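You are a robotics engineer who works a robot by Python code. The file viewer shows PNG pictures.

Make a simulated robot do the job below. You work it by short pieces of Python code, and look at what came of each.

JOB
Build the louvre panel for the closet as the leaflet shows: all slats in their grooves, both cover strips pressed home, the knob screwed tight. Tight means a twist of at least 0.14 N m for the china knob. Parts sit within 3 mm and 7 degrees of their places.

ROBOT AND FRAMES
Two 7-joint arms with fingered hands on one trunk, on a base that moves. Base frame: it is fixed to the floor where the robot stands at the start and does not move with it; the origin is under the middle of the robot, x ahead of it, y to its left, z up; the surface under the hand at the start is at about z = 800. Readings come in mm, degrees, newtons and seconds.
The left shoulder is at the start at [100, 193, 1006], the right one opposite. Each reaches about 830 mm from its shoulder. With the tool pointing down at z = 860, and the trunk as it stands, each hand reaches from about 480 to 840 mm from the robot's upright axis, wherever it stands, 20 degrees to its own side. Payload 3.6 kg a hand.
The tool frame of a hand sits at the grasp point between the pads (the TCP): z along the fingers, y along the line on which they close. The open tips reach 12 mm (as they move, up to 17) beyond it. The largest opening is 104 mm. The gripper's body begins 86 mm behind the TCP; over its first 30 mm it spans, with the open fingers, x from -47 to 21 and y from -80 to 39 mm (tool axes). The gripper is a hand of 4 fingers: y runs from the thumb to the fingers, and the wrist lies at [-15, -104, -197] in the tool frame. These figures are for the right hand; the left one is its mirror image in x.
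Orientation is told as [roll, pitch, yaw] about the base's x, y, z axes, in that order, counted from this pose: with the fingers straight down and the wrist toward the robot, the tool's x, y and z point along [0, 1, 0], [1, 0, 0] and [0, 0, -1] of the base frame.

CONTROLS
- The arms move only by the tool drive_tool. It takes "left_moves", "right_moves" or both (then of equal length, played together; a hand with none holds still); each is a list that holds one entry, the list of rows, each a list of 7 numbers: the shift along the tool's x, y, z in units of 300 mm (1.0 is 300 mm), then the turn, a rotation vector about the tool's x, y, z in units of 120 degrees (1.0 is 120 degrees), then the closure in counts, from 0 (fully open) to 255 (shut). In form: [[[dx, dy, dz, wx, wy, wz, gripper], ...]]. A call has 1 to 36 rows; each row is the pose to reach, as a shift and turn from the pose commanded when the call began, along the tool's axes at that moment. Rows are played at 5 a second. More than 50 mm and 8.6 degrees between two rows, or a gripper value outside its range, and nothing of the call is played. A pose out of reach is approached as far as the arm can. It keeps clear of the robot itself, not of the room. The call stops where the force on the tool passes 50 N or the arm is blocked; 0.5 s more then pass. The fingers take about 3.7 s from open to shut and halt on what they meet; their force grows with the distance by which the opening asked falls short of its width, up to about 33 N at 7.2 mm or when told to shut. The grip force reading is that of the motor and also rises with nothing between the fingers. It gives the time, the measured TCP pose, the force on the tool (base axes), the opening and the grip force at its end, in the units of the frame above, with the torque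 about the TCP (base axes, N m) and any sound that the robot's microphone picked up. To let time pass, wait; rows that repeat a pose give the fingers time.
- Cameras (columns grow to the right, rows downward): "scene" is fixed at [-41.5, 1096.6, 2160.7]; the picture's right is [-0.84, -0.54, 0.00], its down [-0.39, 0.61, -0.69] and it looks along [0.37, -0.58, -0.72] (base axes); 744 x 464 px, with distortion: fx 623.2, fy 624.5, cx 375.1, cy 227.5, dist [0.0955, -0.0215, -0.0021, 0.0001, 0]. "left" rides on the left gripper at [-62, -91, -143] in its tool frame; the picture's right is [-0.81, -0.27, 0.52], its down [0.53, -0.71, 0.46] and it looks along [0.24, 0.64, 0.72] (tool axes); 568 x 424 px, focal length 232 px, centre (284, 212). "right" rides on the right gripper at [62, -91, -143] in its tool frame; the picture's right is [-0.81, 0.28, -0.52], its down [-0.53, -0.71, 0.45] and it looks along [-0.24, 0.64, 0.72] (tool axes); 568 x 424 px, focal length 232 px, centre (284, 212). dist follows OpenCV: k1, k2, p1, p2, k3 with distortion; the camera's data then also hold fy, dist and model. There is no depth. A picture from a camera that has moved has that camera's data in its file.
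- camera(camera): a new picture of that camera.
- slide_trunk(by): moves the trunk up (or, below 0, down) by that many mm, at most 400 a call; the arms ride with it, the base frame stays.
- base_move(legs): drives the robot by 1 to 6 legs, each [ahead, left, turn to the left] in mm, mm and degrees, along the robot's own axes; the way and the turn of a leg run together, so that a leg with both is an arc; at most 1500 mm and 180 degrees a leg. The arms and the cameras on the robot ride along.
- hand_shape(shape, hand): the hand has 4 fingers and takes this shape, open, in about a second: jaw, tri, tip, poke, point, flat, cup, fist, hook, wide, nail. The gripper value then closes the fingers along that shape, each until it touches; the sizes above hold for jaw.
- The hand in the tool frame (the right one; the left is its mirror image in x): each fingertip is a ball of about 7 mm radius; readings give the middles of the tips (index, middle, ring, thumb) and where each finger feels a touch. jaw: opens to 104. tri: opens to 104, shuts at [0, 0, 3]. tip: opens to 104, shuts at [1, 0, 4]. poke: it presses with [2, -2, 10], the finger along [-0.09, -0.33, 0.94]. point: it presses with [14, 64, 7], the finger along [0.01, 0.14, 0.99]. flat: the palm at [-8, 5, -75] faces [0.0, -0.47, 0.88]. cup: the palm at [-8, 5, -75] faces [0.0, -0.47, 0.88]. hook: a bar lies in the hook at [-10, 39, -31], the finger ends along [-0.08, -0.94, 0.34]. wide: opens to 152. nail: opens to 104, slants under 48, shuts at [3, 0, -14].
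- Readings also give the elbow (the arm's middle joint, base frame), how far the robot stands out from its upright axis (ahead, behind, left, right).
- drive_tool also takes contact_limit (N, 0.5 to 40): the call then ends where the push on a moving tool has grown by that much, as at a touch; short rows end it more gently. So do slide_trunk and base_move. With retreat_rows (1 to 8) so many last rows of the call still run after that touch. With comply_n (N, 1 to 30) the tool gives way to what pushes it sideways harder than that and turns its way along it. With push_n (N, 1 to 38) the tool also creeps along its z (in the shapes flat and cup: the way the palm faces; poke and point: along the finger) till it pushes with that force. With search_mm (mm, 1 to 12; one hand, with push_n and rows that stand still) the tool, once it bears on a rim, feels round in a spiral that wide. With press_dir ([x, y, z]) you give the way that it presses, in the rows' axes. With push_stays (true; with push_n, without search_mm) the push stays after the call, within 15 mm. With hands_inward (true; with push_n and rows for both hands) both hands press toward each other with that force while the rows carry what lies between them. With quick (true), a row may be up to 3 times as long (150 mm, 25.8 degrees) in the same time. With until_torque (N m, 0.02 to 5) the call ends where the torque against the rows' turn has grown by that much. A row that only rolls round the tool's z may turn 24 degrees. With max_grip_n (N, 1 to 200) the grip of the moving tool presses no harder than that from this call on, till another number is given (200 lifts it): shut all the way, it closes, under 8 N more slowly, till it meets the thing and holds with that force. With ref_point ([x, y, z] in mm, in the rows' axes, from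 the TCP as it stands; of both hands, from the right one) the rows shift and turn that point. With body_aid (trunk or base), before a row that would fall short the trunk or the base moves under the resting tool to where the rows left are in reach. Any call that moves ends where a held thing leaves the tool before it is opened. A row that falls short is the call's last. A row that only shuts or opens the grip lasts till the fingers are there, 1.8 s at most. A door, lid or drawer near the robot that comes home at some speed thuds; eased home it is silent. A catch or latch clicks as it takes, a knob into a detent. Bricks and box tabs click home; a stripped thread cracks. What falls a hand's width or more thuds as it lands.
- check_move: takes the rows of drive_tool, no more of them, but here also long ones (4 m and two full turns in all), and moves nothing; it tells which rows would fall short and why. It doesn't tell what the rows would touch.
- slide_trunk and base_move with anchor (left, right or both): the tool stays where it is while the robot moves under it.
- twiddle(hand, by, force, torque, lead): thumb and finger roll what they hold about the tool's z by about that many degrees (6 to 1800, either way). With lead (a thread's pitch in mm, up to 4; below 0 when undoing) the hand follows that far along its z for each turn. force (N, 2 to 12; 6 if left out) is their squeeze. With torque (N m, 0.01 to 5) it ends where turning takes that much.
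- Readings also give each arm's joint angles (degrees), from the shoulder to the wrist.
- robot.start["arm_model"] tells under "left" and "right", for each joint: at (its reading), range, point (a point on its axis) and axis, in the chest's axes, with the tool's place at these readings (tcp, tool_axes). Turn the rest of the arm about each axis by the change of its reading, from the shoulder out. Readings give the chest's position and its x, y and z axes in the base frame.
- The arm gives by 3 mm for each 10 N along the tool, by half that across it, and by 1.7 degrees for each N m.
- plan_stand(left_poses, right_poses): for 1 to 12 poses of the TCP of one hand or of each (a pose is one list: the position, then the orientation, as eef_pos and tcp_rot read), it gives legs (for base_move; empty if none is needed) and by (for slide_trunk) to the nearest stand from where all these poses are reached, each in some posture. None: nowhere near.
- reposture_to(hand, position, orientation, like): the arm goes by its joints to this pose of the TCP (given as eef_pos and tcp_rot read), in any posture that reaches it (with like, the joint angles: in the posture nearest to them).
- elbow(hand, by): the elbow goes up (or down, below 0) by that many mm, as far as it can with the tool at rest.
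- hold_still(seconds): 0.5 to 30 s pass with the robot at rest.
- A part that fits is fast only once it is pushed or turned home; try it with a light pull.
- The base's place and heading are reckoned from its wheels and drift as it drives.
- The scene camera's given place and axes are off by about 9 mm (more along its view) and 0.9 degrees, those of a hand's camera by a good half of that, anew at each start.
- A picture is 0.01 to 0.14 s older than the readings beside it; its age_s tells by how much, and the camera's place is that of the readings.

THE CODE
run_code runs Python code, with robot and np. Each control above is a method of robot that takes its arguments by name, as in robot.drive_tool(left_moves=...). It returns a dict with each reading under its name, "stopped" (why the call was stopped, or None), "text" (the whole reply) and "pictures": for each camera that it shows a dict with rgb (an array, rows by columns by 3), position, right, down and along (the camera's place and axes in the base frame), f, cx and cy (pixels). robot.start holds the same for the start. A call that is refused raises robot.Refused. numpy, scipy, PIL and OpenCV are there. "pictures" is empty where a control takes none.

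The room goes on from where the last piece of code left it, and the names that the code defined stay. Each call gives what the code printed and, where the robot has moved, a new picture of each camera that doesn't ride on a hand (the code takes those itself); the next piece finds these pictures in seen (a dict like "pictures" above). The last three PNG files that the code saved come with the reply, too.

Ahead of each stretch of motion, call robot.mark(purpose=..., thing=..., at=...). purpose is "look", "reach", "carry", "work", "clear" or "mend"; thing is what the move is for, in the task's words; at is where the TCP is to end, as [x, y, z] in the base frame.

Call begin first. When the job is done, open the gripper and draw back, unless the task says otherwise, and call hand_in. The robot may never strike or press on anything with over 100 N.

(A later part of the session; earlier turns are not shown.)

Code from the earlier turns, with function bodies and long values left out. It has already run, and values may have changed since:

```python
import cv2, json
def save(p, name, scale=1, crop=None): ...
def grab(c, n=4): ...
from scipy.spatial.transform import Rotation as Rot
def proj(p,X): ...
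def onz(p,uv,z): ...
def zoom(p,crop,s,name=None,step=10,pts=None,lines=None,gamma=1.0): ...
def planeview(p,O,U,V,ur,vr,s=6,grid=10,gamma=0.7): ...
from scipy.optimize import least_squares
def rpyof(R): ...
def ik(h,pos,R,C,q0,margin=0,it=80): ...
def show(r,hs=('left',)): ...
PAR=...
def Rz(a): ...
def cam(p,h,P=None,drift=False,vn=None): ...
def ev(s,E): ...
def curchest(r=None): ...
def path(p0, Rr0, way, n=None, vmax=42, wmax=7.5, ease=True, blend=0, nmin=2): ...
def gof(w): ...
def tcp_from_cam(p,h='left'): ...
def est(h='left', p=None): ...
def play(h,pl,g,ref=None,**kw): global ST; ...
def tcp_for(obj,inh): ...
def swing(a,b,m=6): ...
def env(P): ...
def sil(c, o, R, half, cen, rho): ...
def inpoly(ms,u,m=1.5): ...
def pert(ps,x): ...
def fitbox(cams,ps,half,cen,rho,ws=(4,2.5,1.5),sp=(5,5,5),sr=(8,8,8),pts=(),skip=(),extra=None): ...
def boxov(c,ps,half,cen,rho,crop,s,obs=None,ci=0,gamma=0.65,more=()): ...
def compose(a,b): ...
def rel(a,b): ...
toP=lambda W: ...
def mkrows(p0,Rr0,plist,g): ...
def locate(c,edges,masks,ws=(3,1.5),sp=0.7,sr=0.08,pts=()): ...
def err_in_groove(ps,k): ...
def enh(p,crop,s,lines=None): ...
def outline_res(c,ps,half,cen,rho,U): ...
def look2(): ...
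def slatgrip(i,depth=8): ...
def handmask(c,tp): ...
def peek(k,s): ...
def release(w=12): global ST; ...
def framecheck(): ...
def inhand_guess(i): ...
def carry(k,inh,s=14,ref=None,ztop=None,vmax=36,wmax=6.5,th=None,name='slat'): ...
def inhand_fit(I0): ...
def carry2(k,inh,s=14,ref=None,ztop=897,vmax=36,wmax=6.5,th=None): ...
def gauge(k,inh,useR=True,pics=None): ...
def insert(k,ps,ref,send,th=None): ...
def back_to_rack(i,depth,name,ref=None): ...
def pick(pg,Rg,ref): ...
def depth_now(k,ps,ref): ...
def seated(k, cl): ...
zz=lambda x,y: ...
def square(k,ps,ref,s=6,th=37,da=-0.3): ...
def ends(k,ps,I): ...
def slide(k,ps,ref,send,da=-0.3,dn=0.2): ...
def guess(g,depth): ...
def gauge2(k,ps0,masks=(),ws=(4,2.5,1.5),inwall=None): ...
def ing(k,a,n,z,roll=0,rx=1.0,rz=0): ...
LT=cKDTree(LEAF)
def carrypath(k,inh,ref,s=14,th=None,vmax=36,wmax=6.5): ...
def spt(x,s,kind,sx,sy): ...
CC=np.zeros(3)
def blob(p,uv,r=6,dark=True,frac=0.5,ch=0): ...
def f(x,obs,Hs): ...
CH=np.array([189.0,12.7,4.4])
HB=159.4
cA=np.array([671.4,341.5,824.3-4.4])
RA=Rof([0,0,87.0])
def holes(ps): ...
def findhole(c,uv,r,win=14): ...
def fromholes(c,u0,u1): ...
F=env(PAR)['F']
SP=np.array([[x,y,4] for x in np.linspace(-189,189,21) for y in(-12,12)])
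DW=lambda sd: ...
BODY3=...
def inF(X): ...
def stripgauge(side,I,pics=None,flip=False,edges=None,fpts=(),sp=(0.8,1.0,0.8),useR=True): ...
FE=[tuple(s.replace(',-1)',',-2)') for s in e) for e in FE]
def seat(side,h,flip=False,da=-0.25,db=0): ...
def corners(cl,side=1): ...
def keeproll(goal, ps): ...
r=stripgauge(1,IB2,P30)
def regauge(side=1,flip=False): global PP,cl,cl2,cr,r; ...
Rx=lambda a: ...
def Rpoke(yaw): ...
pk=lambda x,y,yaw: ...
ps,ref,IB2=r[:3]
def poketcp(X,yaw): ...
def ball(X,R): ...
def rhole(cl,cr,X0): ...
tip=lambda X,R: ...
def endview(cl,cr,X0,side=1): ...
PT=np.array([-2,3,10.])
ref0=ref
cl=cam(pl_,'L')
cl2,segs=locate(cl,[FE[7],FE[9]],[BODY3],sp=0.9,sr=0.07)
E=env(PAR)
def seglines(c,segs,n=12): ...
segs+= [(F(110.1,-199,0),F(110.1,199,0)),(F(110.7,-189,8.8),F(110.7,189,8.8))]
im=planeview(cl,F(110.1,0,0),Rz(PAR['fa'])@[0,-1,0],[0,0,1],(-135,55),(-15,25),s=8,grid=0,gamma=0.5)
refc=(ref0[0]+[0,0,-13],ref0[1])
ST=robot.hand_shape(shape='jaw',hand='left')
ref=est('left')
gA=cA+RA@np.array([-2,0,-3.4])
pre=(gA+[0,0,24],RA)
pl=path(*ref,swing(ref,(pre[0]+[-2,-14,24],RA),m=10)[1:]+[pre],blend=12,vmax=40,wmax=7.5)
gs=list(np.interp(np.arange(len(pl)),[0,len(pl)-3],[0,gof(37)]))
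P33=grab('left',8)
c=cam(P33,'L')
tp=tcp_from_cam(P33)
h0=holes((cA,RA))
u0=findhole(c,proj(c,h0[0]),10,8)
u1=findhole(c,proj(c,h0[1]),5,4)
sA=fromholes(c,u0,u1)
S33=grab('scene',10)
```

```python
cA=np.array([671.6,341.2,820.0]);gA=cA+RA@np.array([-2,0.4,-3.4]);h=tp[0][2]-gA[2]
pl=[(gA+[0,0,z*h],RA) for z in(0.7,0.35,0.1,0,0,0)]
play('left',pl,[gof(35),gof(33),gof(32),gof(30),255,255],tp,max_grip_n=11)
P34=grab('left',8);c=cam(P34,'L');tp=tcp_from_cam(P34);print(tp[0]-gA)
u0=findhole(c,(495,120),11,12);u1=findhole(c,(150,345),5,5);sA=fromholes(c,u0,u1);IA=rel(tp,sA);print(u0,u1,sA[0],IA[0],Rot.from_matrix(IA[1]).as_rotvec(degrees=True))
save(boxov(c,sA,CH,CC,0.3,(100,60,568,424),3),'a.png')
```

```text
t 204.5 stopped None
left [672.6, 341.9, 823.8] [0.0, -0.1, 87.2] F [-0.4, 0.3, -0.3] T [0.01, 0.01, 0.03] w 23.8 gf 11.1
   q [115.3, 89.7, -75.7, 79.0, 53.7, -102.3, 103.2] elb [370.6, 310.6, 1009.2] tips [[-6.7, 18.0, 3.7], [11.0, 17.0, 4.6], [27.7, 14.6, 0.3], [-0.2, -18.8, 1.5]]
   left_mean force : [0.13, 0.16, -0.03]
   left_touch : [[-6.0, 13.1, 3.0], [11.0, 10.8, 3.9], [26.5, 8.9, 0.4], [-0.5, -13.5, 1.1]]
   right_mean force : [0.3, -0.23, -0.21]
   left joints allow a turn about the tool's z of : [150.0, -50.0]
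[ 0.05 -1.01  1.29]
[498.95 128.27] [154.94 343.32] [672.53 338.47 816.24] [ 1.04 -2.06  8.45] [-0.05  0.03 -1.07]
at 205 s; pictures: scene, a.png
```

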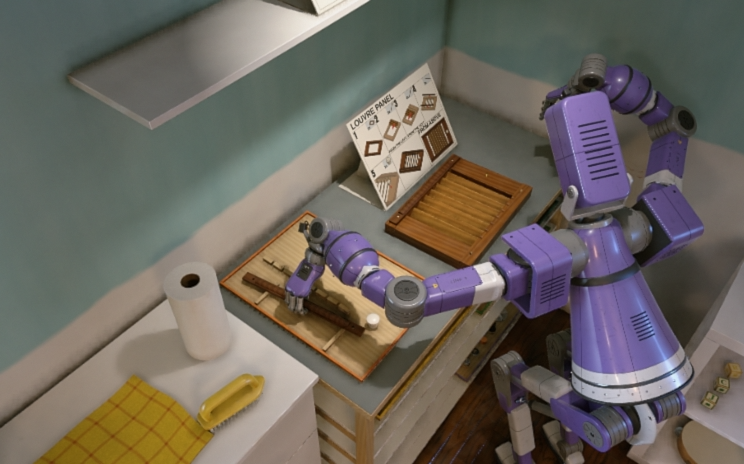

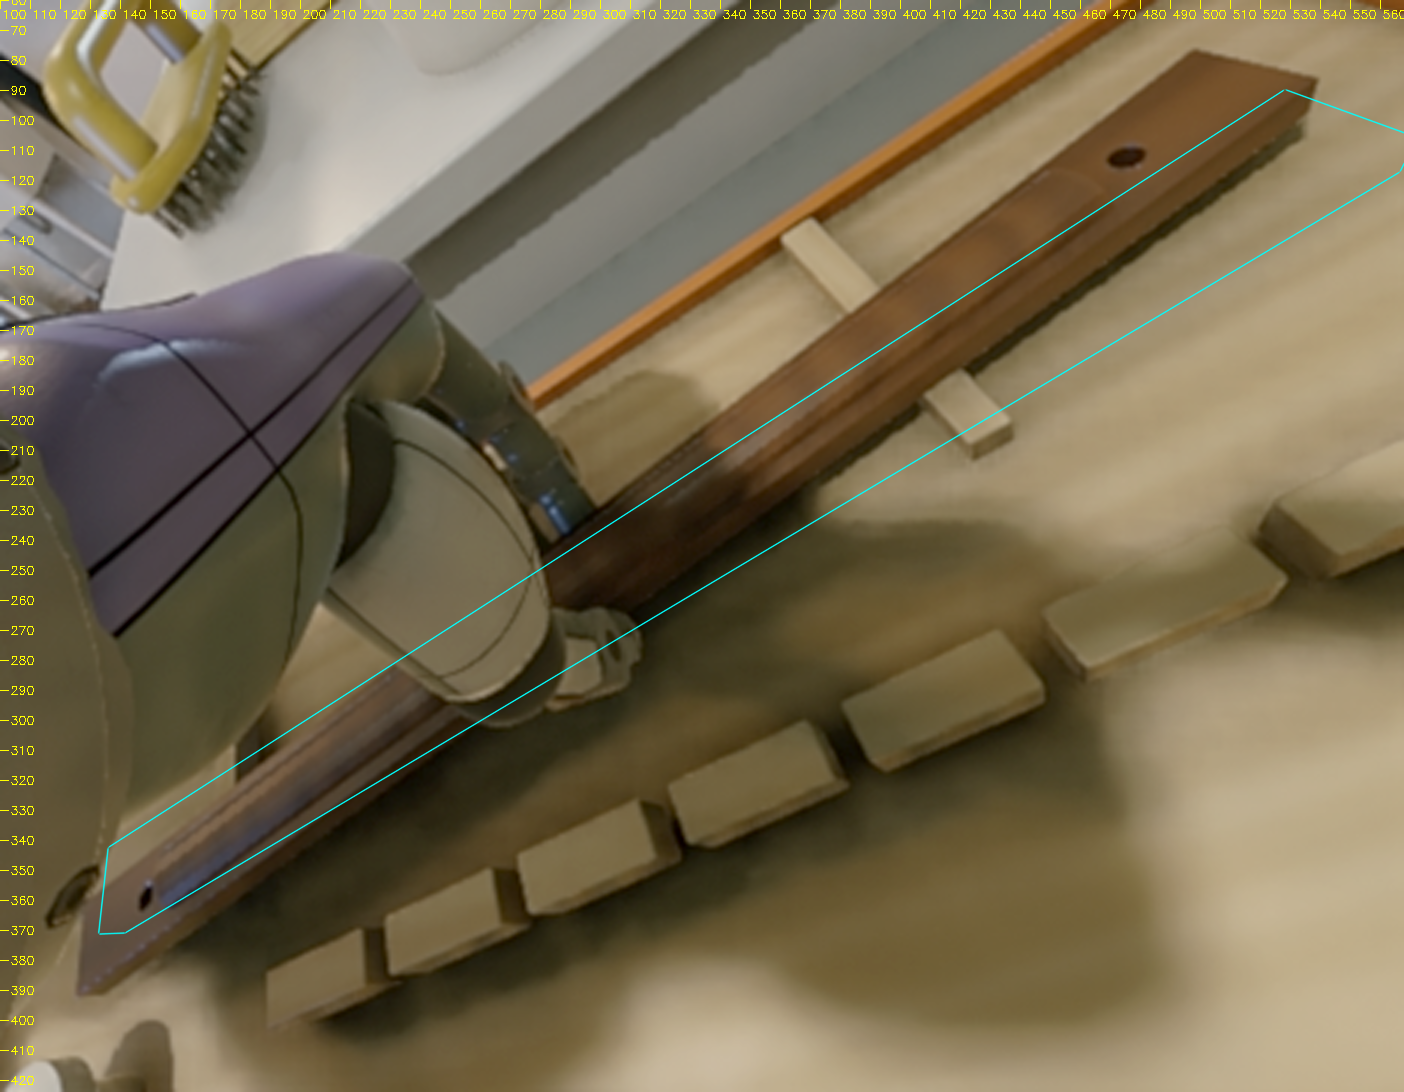

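```python
u0=findhole(c,(475,112),10,5);u1=findhole(c,(148.5,359),5,3);sA=fromholes(c,u0,u1);IA=rel(tp,sA);print(u0,u1,sA[0],IA[0],Rot.from_matrix(IA[1]).as_rotvec(degrees=True))
ps_,x,sd,obs=fitbox([(c,[BODY3])],sA,CH,CC,0.3,ws=(2,1.2),pts=[(0,(-HB,0,-CH[2]),u0)]*3+[(0,(HB,0,-CH[2]),u1)]*3);i_=rel(tp,ps_);print(i_[0],Rot.from_matrix(i_[1]).as_rotvec(degrees=True))
end=tcp_for(seat(-1,18),IA);ref=est('left',P34)
st=(ref[0]+[0,0,9],ref[1]);top=(ref[0]+[-3,-5,56],ref[1]);pre=(end[0]+[8,2,19],end[1])
ye=rpyof(end[1])[2]
via=toP([[610,150,881,0,0,58],[540,-60,882,0,0,22],[460,-175,883,0,0,2]])
pl=[(ref[0]+[0,0,3],ref[1]),st]+path(*st,[top]+via+[pre,end],blend=16,vmax=36,wmax=6.5)
print([int(LT.query(compose(q,IA)[0]+SP@compose(q,IA)[1].T)[0].min()) for q in pl],len(pl),end[0],rpyof(end[1]))
print(robot.check_move(left_moves=[mkrows(*ref,pl+[tcp_for(seat(-1,3,da=4),IA)],255)])['text'])
C=curchest();q=ST['left_joint angles']
for p_,R_ in pl:
    q,e,pts=ik('left',p_,R_,C,q);print(np.round(p_),np.round(q),round(e,1))
```

```text
[475.43 112.59] [148.69 359.44] [671.84 339.94 821.26] [ 1.8  -0.62  3.43] [-0.05  0.03 -6.48]
[ 2.07 -0.88  3.28] [ 1.07 -0.13 -6.41]
[427, 427, 427, 427, 418, 381, 336, 285, 232, 179, 126, 74, 29, 21, 40, 60, 85, 114, 143, 173, 210, 253, 284, 295, 297] 25 [ 367.24 -212.81  864.59] [-0.03  0.05 -8.29]
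left hand would fall short: row 23, 24, 25, 26 (row 23: joint 2 at its end (1 is at the shoulder); short by 27.0 mm and 3.0 degrees; another posture of the arm reaches the last pose; with body_aid the robot looks for a place from which the rows are in reach)
left fingertips at the last pose, as now bent (base frame): [[379.0, -220.0, 843.0], [381.0, -203.0, 843.0], [381.0, -186.0, 847.0], [343.0, -210.0, 845.0]]
[673. 341. 827.] [ 116.   89.  -75.   79.   53. -103.  103.] 0.0
[673. 341. 833.] [ 116.   89.  -75.   79.   53. -104.  102.] 0.1
[673. 340. 842.] [ 117.   89.  -74.   79.   52. -105.  101.] 0.2
[671. 338. 860.] [ 119.   89.  -72.   79.   51. -108.  100.] 0.0
[668. 329. 879.] [ 121.   89.  -71.   81.   50. -112.   98.] 0.0
[657. 296. 880.] [ 120.   90.  -71.   90.   53. -113.  100.] 0.0
[646. 262. 881.] [ 120.   91.  -71.   98.   55. -114.  102.] 0.0
[635. 227. 881.] [ 112.   91.  -62.  105.   57. -115.  104.] 0.2
[624. 193. 881.] [ 101.   90.  -51.  111.   58. -115.  106.] 3.2
[613. 159. 881.] [ 170.   87. -121.  116.   61. -115.  108.] 0.5
[602. 125. 881.] [ 170.   84. -121.  120.   64. -114.  111.] 0.0
[590.  91. 881.] [ 169.   81. -121.  124.   67. -112.  113.] 0.0
[579.  57. 881.] [ 168.   77. -121.  127.   69. -110.  115.] 0.0
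[568.  23. 882.] [ 167.   72. -120.  129.   71. -108.  116.] 0.0
[556. -11. 882.] [ 166.   67. -119.  130.   73. -105.  117.] 0.0
[545. -45. 882.] [ 165.   62. -118.  131.   74. -102.  118.] 0.0
[529. -76. 882.] [ 164.   57. -116.  132.   76. -100.  119.] 0.0
[ 508. -105.  882.] [ 163.   52. -114.  133.   77.  -99.  121.] 0.0
[ 488. -135.  883.] [ 162.   46. -112.  134.   78.  -97.  122.] 0.0
[ 467. -164.  883.] [ 161.   41. -110.  133.   79.  -96.  123.] 0.0
[ 439. -184.  883.] [ 161.   36. -108.  135.   81.  -95.  125.] 0.0
[ 406. -198.  883.] [ 161.   31. -105.  137.   83.  -95.  129.] 0.0
[ 382. -208.  882.] [ 161.   27. -103.  138.   84.  -95.  131.] 0.0
[ 371. -212.  873.] [ 160.   25. -104.  139.   83.  -94.  134.] 0.0
[ 367. -213.  865.] [ 159.   24. -104.  139.   82.  -94.  136.] 0.2
at 205 s; pictures: scene
```

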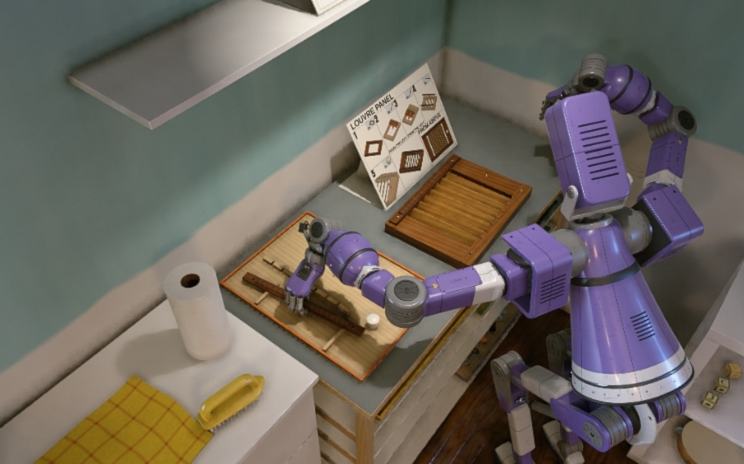

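```python
def trial(via,ztop=52,verbose=False):
    top=(ref[0]+[-3,-5,ztop],Rz(-3)@ref[1])
    pl=[(ref[0]+[0,0,3],ref[1]),st]+path(*st,[top]+toP(via)+[pre,end],blend=16,vmax=36,wmax=6.5)
    d=min(LT.query(compose(q,IA)[0]+SP@compose(q,IA)[1].T)[0].min() for q in pl)
    t=robot.check_move(left_moves=[mkrows(*ref,pl+[tcp_for(seat(-1,3,da=4),IA)],255)])['text']
    q=ST['left_joint angles'];Q=[]
    for p_,R_ in pl:
        q,e,pts=ik('left',p_,R_,C,q);Q.append(q)
        if verbose: print(np.round(p_),np.round(q),round(e,1))
    Q=np.array(Q);print(len(pl),'leaf',round(d),'q6',Q[:,5].min().round(),'q4',Q[:,3].max().round(),'end',Q[-1].round(),t.split('\n')[0][:150]);return pl
pre=(end[0]+[8,2,14],end[1])
plA=trial([[620,170,877,0,0,42],[540,-50,878,0,0,8],[460,-175,878,0,0,-5]])
plB=trial([[620,170,877,0,0,35],[545,-50,878,0,0,0],[460,-185,878,0,0,-8]])
plC=trial([[610,170,877,0,0,42],[540,-80,878,0,0,0],[450,-205,878,0,0,-8]])
```

```text
27 leaf 38 q6 -115.0 q4 139.0 end [ 137.   25.  -86.  139.   75. -115.  131.] every row is in reach
28 leaf 41 q6 -115.0 q4 139.0 end [ 137.   25.  -86.  139.   75. -115.  131.] every row is in reach
27 leaf 39 q6 -115.0 q4 139.0 end [ 137.   25.  -86.  139.   75. -115.  131.] every row is in reach
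at 205 s; pictures: scene
```

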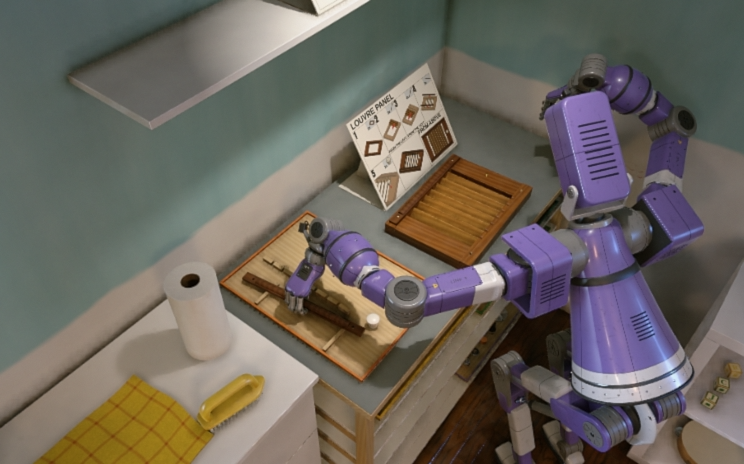

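```python
robot.mark(purpose='carry',thing='second cover strip',at=tcp_for(seat(-1,4),IA)[0].tolist())
play('left',plA,255,ref)
PP=look2();pl_,cl,cr=PP;tp=tcp_from_cam(pl_);ps0=compose(tp,IA)
save(boxov(cl,ps0,CH,CC,0.3,(100,30,568,424),3,more=DW(-1)),'a.png')
save(boxov(cr,ps0,CH,CC,0.3,(0,190,220,320),6,more=DW(-1)),'b.png')
```

```text
t 210.3 stopped None
left [367.4, -212.5, 862.3] [0.2, 0.3, -8.4] F [0.7, -0.5, -0.3] T [-0.02, 0.0, -0.03] w 21.8 gf 10.9
   q [149.2, 25.3, -96.4, 139.6, 79.5, -103.5, 134.2] elb [473.0, 11.4, 1113.6] tips [[-6.1, 17.1, 2.8], [10.6, 15.7, 3.4], [27.5, 14.5, 0.5], [0.2, -20.1, 2.3]]
   left_touch : [[-7.4, 12.2, 2.9], [10.2, 11.3, 4.4], [27.6, 9.7, 0.7], [0.1, -13.8, 3.0]]
   left joints allow a turn about the tool's z of : [10.0, -60.0]
at 210 s; pictures: scene, a.png, b.png
```

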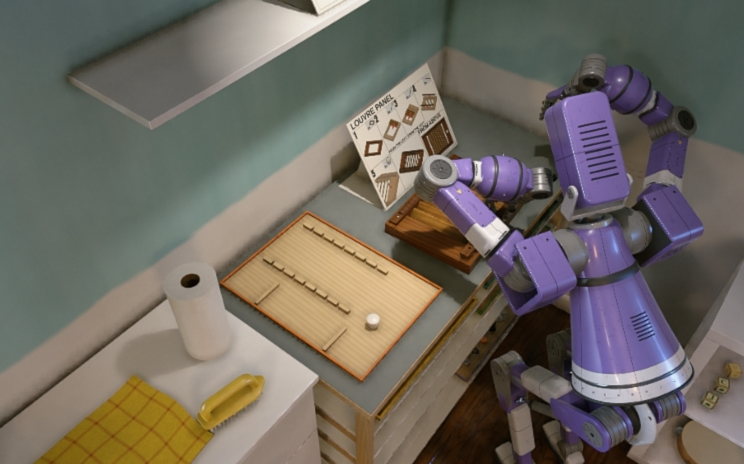

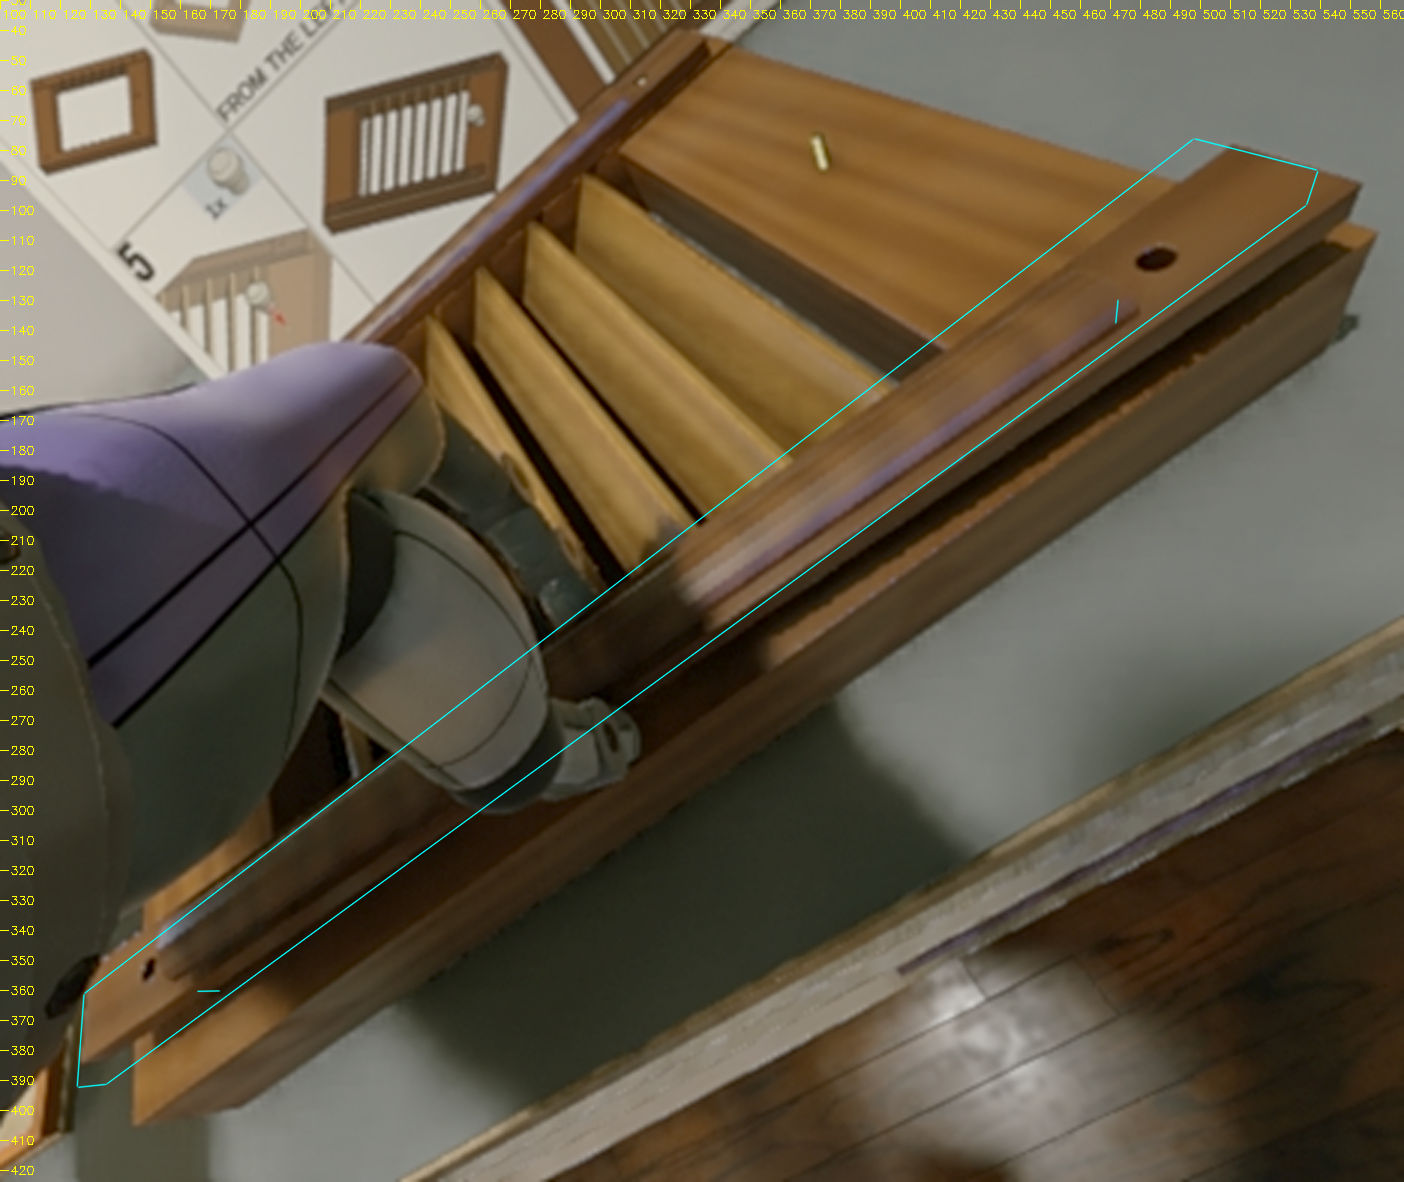

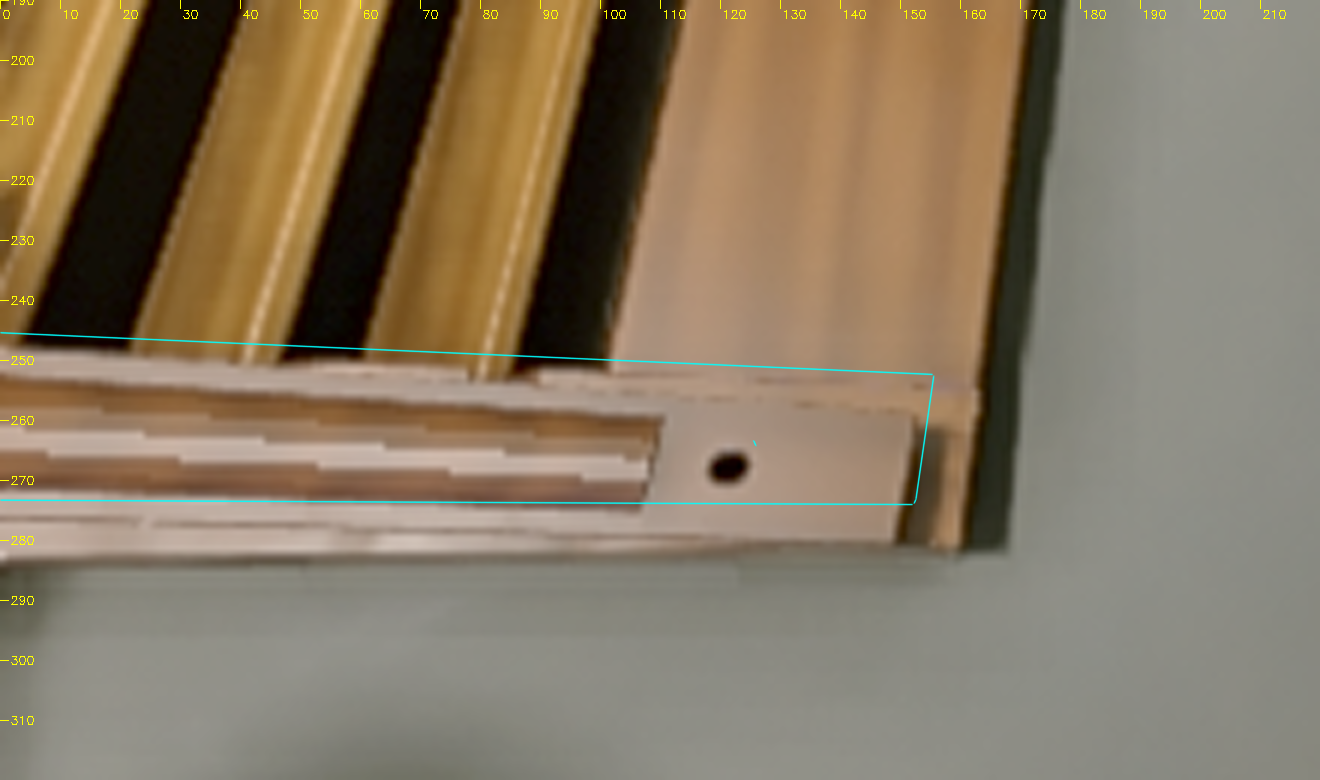

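```python
def reinit(cl,tp,I,w=9):
    h0=holes(compose(tp,I));u0=findhole(cl,proj(cl,h0[0]),11,w+5);u1=findhole(cl,(proj(cl,h0[1])+[0,-0.62*(u0[0]-proj(cl,h0[0])[0])]),5,3)
    def f(x):
        h=holes(compose(tp,pert(I,x)));return np.r_[(proj(cl,h[0])-u0)/.4,(proj(cl,h[1])-u1)/.4,x[:3]/0.7,x[3]/1,x[4:]/4]
    return pert(I,least_squares(f,np.zeros(6)).x)
NE=[FE[1],FE[3],FE[5],FE[6],FE[8],('F(-Ao,-Bo,-T)','F(-Ao,Bo,-T)'),('F(-Ao,-Bo,0)','F(-Ao,-Bo,-T)'),('F(-Ao,Bo,0)','F(-Ao,Bo,-T)')]
def regauge2(pics=None):
    global r,cl,cr,cl2,PP,IB2
    PP=pics or look2();pl_,cl,cr=PP
    IB2=reinit(cl,tcp_from_cam(pl_),IB2)
    r=stripgauge(-1,IB2,PP,edges=NE);cl2=r[3]
    E=env(PAR);segs=[(ev(e[0],E),ev(e[1],E)) for e in NE]
    ln=[(proj(cl2,A),proj(cl2,B)) for A,B in segs]+[(proj(cl2,A),proj(cl2,B)) for k,A,B in sil(cl2,*r[0],CH,CC,0.3)]
    save(np.vstack([np.hstack([enh(cl,(120,335,200,410),7,l_),enh(cl,(468,70,568,145),7,l_)]) for l_ in(None,ln)]),'a.png')
    h=holes(r[0])[0];u=findhole(cr,proj(cr,h),7,4);print('  right cam',u,inF(onz(cr,u,h[2]))-inF(onz(cr,(125.62,263.46),PAR['fz']+8.3)))
IB2=IA;regauge2(PP)
print('dowel by right cam',inF(onz(cr,(125.62,263.46),PAR['fz']+8.3)))
```

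```text
cam fix [ 0.21  0.56 -0.97  0.   -0.02  0.08] n 259 med 0.13
u [485.36 116.64] [149.4  352.98] [121.49 268.01] res [array([-0.33, -0.01]), array([-0.13,  0.39]), array([0.27, 0.32])] sd [0.13 0.09 0.1  0.63 0.05 0.04]
  hole right [-7.72  1.59 15.69]
  hole left  [ 6.35  1.3  14.27]
in hand [ 3.04 -1.82  3.22] [-0.68 -0.45 -4.14]
  right cam [121.49 268.01] [-7.26  2.07 16.19]
dowel by right cam [-123.53 -159.51    8.3 ]
at 210 s; pictures: a.png
```

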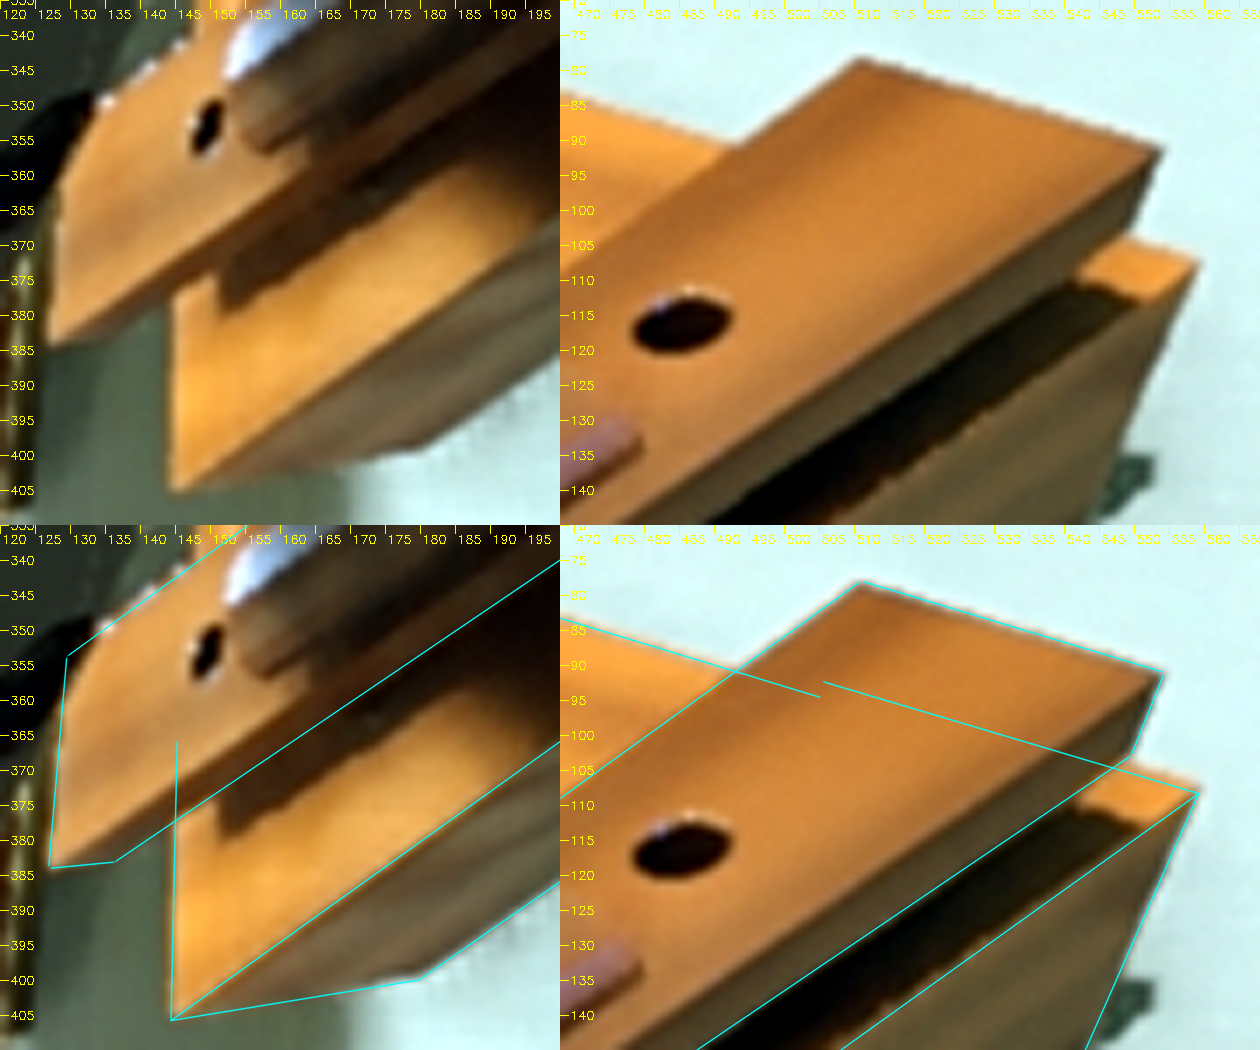

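```python
ps,ref,IB2=r[:3]
play('left',path(*ref,[tcp_for(keeproll(seat(-1,10.8,da=0.1,db=-0.3),ps),IB2)],n=3,ease=False),255,ref)
regauge2()
```

```text
t 211.2 stopped None
left [367.1, -213.9, 858.0] [0.4, -0.1, -5.9] F [-0.9, 0.5, 0.3] T [0.02, 0.0, -0.04] w 21.8 gf 10.7
   q [148.7, 23.8, -97.0, 138.5, 79.8, -104.7, 136.7] elb [473.3, 4.2, 1114.8] tips [[-6.1, 17.1, 2.8], [10.6, 15.7, 3.4], [27.5, 14.5, 0.5], [0.2, -20.1, 2.3]]
   left_touch : [[-7.0, 11.8, 2.7], [10.7, 10.9, 4.4], [27.5, 9.4, -0.3], [0.0, -13.2, 3.4]]
   left joints allow a turn about the tool's z of : [20.0, -50.0]
  cam fix [ 0.38  0.29 -0.39  0.03 -0.03  0.04] n 258 med 0.16
u [485.24 116.82] [149.25 352.89] [124.97 261.67] res [array([-0.29, -0.09]), array([0.12, 0.33]), array([0.23, 0.59])] sd [0.13 0.09 0.11 0.62 0.05 0.04]
  hole right [-0.13 -0.27 11.03]
  hole left  [ 0.47 -0.25 11.16]
in hand [ 2.91 -1.65  3.34] [-0.6  -0.37 -4.12]
  right cam [124.97 261.67] [ 0.6   0.19 11.53]
at 211 s; pictures: scene, a.png
```

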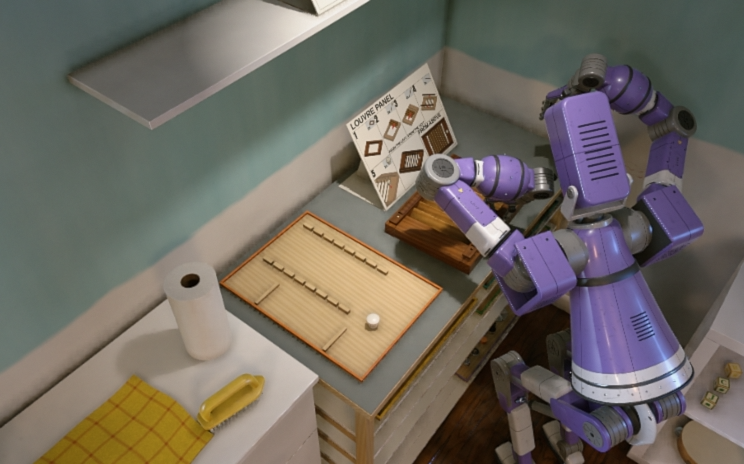

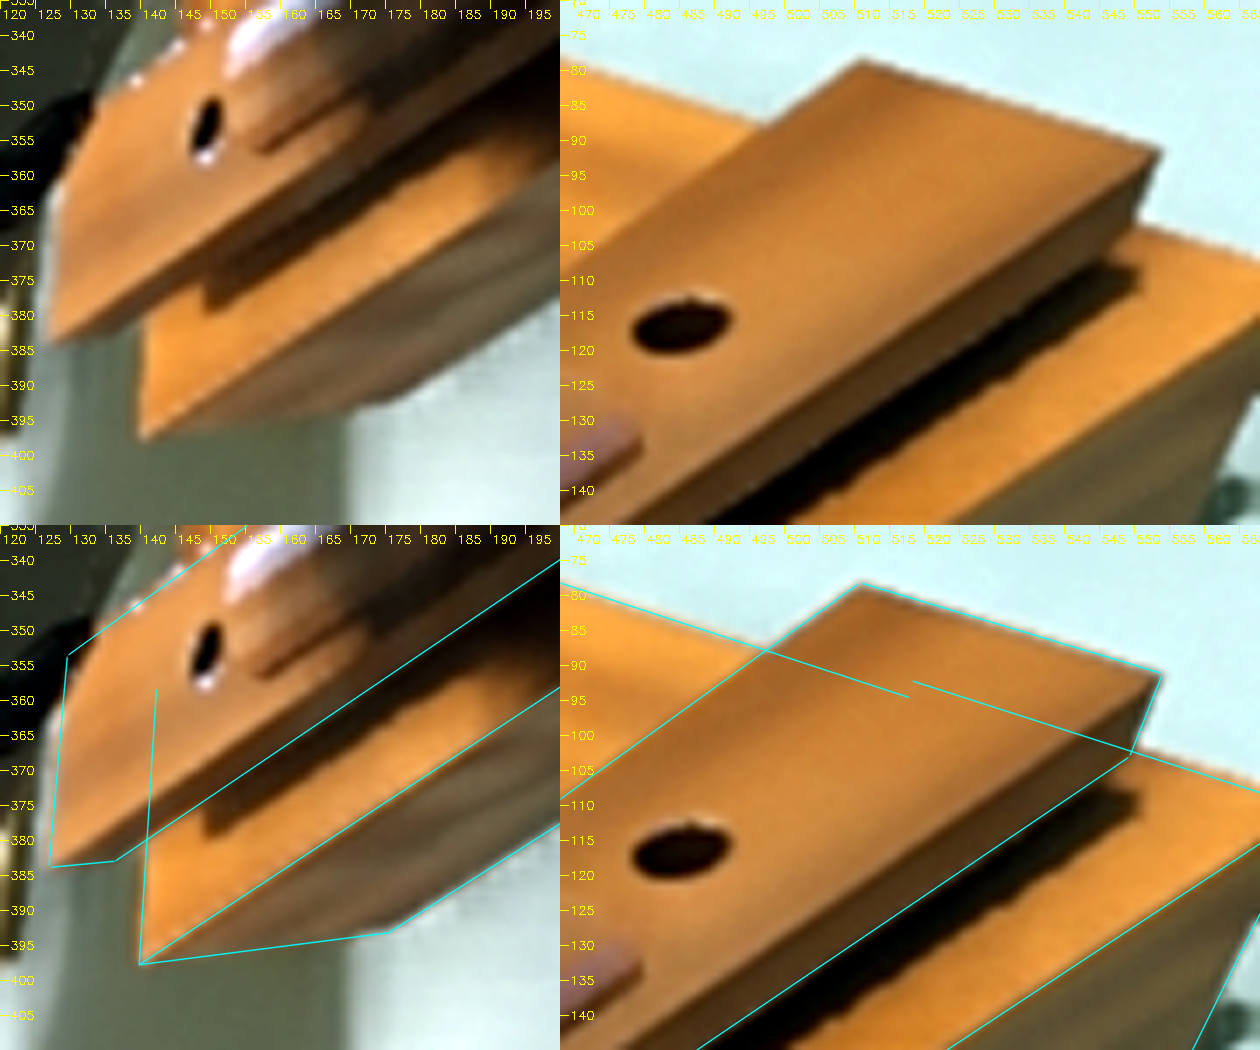

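```python
ps,ref,IB2=r[:3]
pl=[(ref[0]+Rz(PAR['fa'])@np.array([-0.4,0,-dz]),ref[1]) for dz in(2,3.7,5.3,6.8)]
play('left',pl,255,ref,contact_limit=4)
regauge2()
```

```text
t 212.5 stopped None
left [366.0, -213.2, 850.5] [0.5, -0.1, -5.9] F [2.1, 0.3, -0.3] T [-0.01, -0.05, 0.0] w 21.4 gf 11.4
   q [148.0, 23.4, -97.7, 138.8, 78.8, -104.7, 137.5] elb [475.3, -0.8, 1109.7] tips [[-6.1, 17.1, 2.8], [10.6, 15.7, 3.4], [27.5, 14.5, 0.5], [0.2, -20.1, 2.3]]
   left_touch : [[-7.3, 12.4, 2.9], [10.0, 10.7, 4.1], [27.1, 9.3, -0.1], [0.0, -14.7, 3.5]]
   left joints allow a turn about the tool's z of : [20.0, -40.0]
  cam fix [ 0.86 -0.15 -1.2  -0.03 -0.02  0.12] n 260 med 0.14
u [484.94 117.36] [147.98 352.81] [123.6  263.45] res [array([-0.61,  0.62]), array([-0.05,  0.37]), array([0.85, 0.36])] sd [0.13 0.1  0.11 0.68 0.05 0.04]
  hole right [-1.16  0.72  4.16]
  hole left  [-0.19  0.73  5.99]
in hand [ 3.42 -1.78  3.14] [-0.03 -0.17 -4.12]
  right cam [123.7 263.4] [-0.56  1.62  4.65]
at 213 s; pictures: scene, a.png
```

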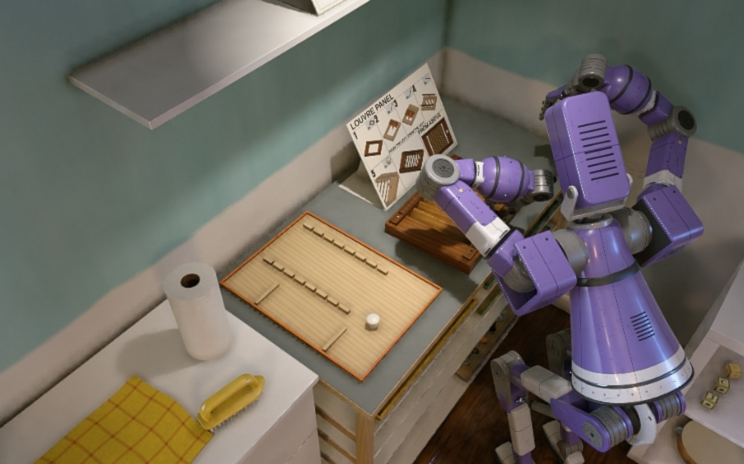

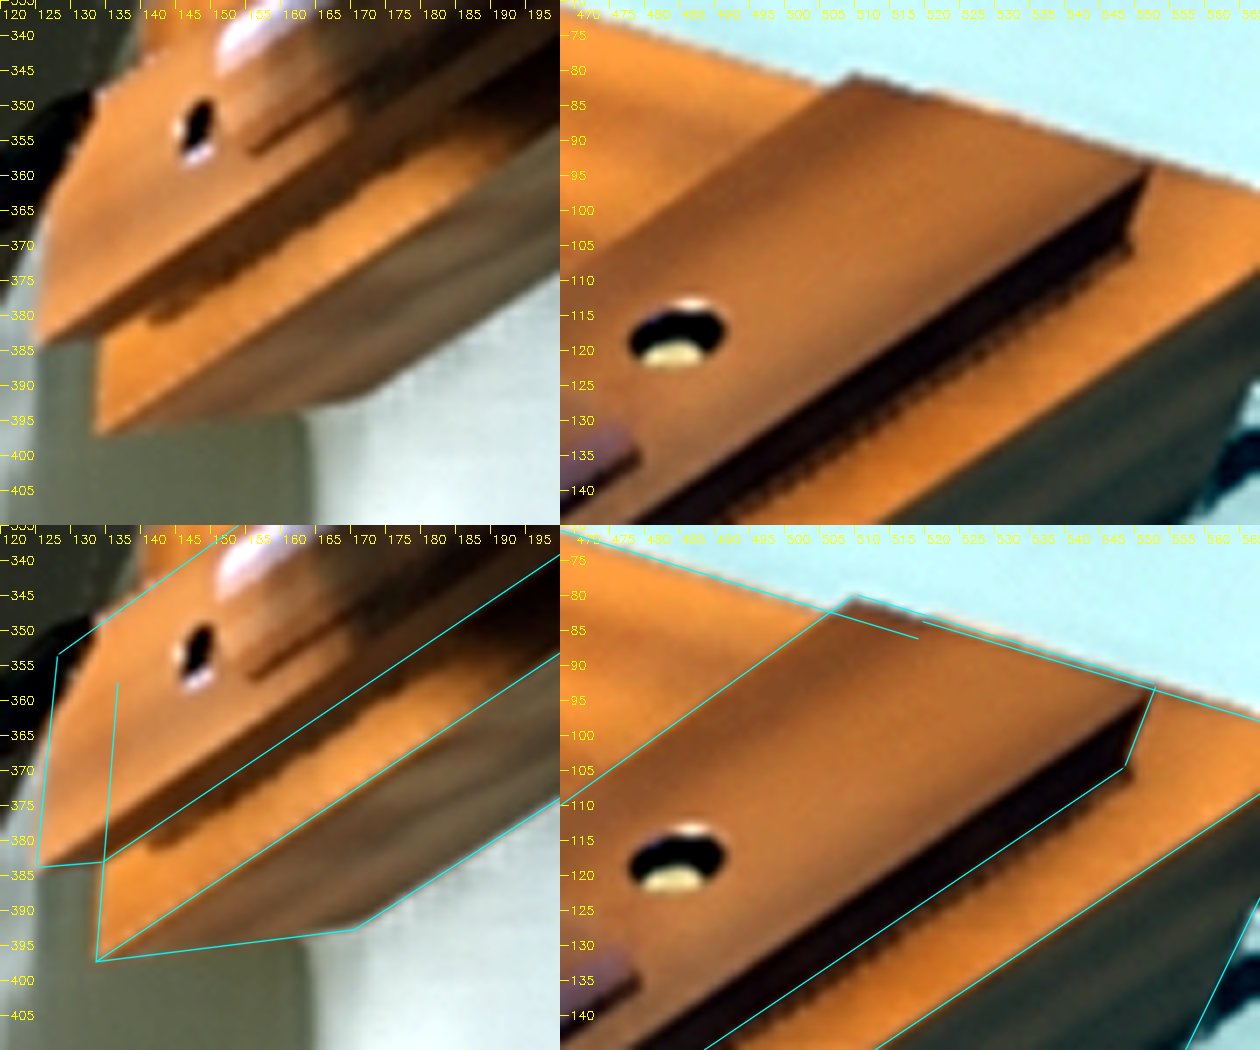

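```python
ps,ref,IB2=r[:3]
C=curchest()
for y1,y2 in[(-90,-150),(-75,-140),(-100,-140),(-110,-160)]:
    hov=poketcp(F(-PAR['Ad'],-141,17+14),y1);hov2=poketcp(F(-PAR['Ad'],141,17+8),y2)
    up=(ref[0]+[2,-2,32],ref[1])
    pl=path(*ref,swing(up,(hov[0]+[0,0,2],hov[1])),blend=10,vmax=36,wmax=7.8)
    pl2=path(*hov,swing((hov[0]+[0,0,3],hov[1]),(hov2[0]+[0,0,8],hov2[1]))+[hov2],blend=10,vmax=40,wmax=7.8)
    allp=pl+[(hov[0]-[0,0,32],hov[1])]+pl2+[(hov2[0]-[0,0,26],hov2[1])]
    q=ST['left_joint angles'];Q=[]
    for p_,R_ in allp:
        q,e,pts=ik('left',p_,R_,C,q);Q.append(q)
    print(y1,y2,len(pl),len(pl2),np.round(Q[len(pl)]),np.round(Q[-1]),np.max(Q,0).round(),robot.check_move(left_moves=[mkrows(*ref,allp,100)])['text'].split('\n')[0][:200])
```

```text
-90 -150 15 11 [ 137.   41. -103.  126.   55.  -31.   51.] [128.  75. -93. 118. 145. -80. -80.] [151.  75. -91. 141. 148. -22. 136.] every row is in reach
-75 -140 13 12 [ 136.   37. -102.  133.   37.  -49.   78.] [ 139.   80. -106.  122.  146.  -72.  -77.] [156.  80. -94. 140. 148. -23. 136.] every row is in reach
-100 -140 17 11 [ 139.   40. -106.  120.   81.  -22.   21.] [124.  81. -89. 122. 144. -74. -75.] [151.  81. -86. 141. 146. -22. 136.] every row is in reach
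-110 -160 18 11 [131.  40. -97. 114. 107. -29. -13.] [117.  69. -80. 115. 143. -89. -81.] [151.  69. -78. 142. 146. -29. 136.] every row is in reach
at 213 s; pictures: scene
```

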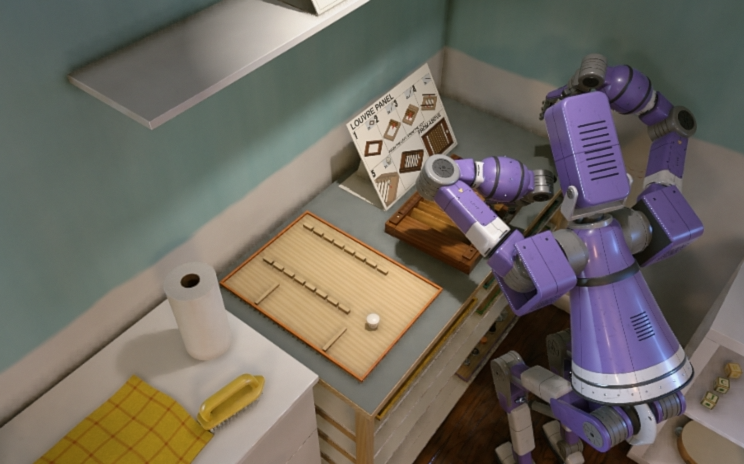

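```python
hov=poketcp(F(-PAR['Ad'],-141,17+20),-90)
robot.mark(purpose='clear',thing='second cover strip',at=(ref[0]+[0,0,34]).tolist())
ST=robot.drive_tool(left_moves=[[[0,0,0,0,0,0,gof(34)]]]);show(ST)
P35=grab('left',4);save(np.hstack([enh(P35,(120,335,200,410),7),enh(P35,(468,70,568,145),7)]),'b.png')
robot.mark(purpose='reach',thing='second cover strip, over the right dowel',at=(hov[0]-[0,0,20]).tolist())
pl=path(*ref,swing((ref[0]+[1,-2,35],ref[1]),hov),blend=10,vmax=36,wmax=7.8)
play('left',pl,gof(34),ref)
ST=robot.hand_shape(shape='poke',hand='left');show(ST)
pl_,cl,cr=look2();ref=est('left',pl_);print('PT',inF(ref[0]+ref[1]@PT)+[PAR['Ad'],0,0])
zoom(cl,(100,60,568,424),2.5,'a.png',20,gamma=0.65,pts=[proj(cl,ref[0]+ref[1]@PT)])
```

```text
t 213.7 stopped None
left [366.0, -213.7, 851.5] [0.4, -0.1, -6.0] F [0.3, 1.1, 0.0] T [-0.01, 0.0, -0.02] w 33.9 gf 0.0
   q [148.0, 23.3, -97.7, 138.8, 78.8, -104.7, 137.6] elb [476.6, -1.7, 1109.8] tips [[-5.4, 24.5, 4.5], [11.4, 24.7, 3.5], [27.9, 24.0, -0.5], [0.3, -25.2, 3.0]]
   left_mean force : [0.7, 0.52, 0.16]
   right_mean force : [0.01, -0.21, -0.22]
   left joints allow a turn about the tool's z of : [20.0, -40.0]
t 217.1 stopped None
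left [364.8, -346.3, 883.5] [-5.7, -19.1, -88.8] F [0.5, 1.2, -1.0] T [0.04, 0.0, -0.03] w 34.5 gf 0.2
   q [142.1, 40.6, -101.6, 126.0, 64.2, -32.0, 47.9] elb [492.4, 88.8, 1070.7] tips [[-5.4, 24.5, 4.5], [11.4, 24.7, 3.5], [28.0, 25.0, -0.7], [0.3, -25.2, 3.0]]
   left joints allow a turn about the tool's z of : [10.0, -130.0]
t 218.7 stopped None
left [364.9, -346.0, 883.6] [-5.7, -19.2, -88.7] F [0.2, 0.8, -0.7] T [0.0, 0.02, -0.02] w 0.0 gf 0.1
   q [142.1, 40.7, -101.5, 126.1, 63.9, -32.1, 48.2] elb [492.3, 87.7, 1069.2] tips [[-2.0, 6.6, 5.3], [9.1, -4.7, -42.2], [24.9, -6.5, -50.5], [-9.0, 0.5, -38.9]]
PT [   0.02 -140.44   36.63]
at 219 s; pictures: scene, b.png, a.png
```

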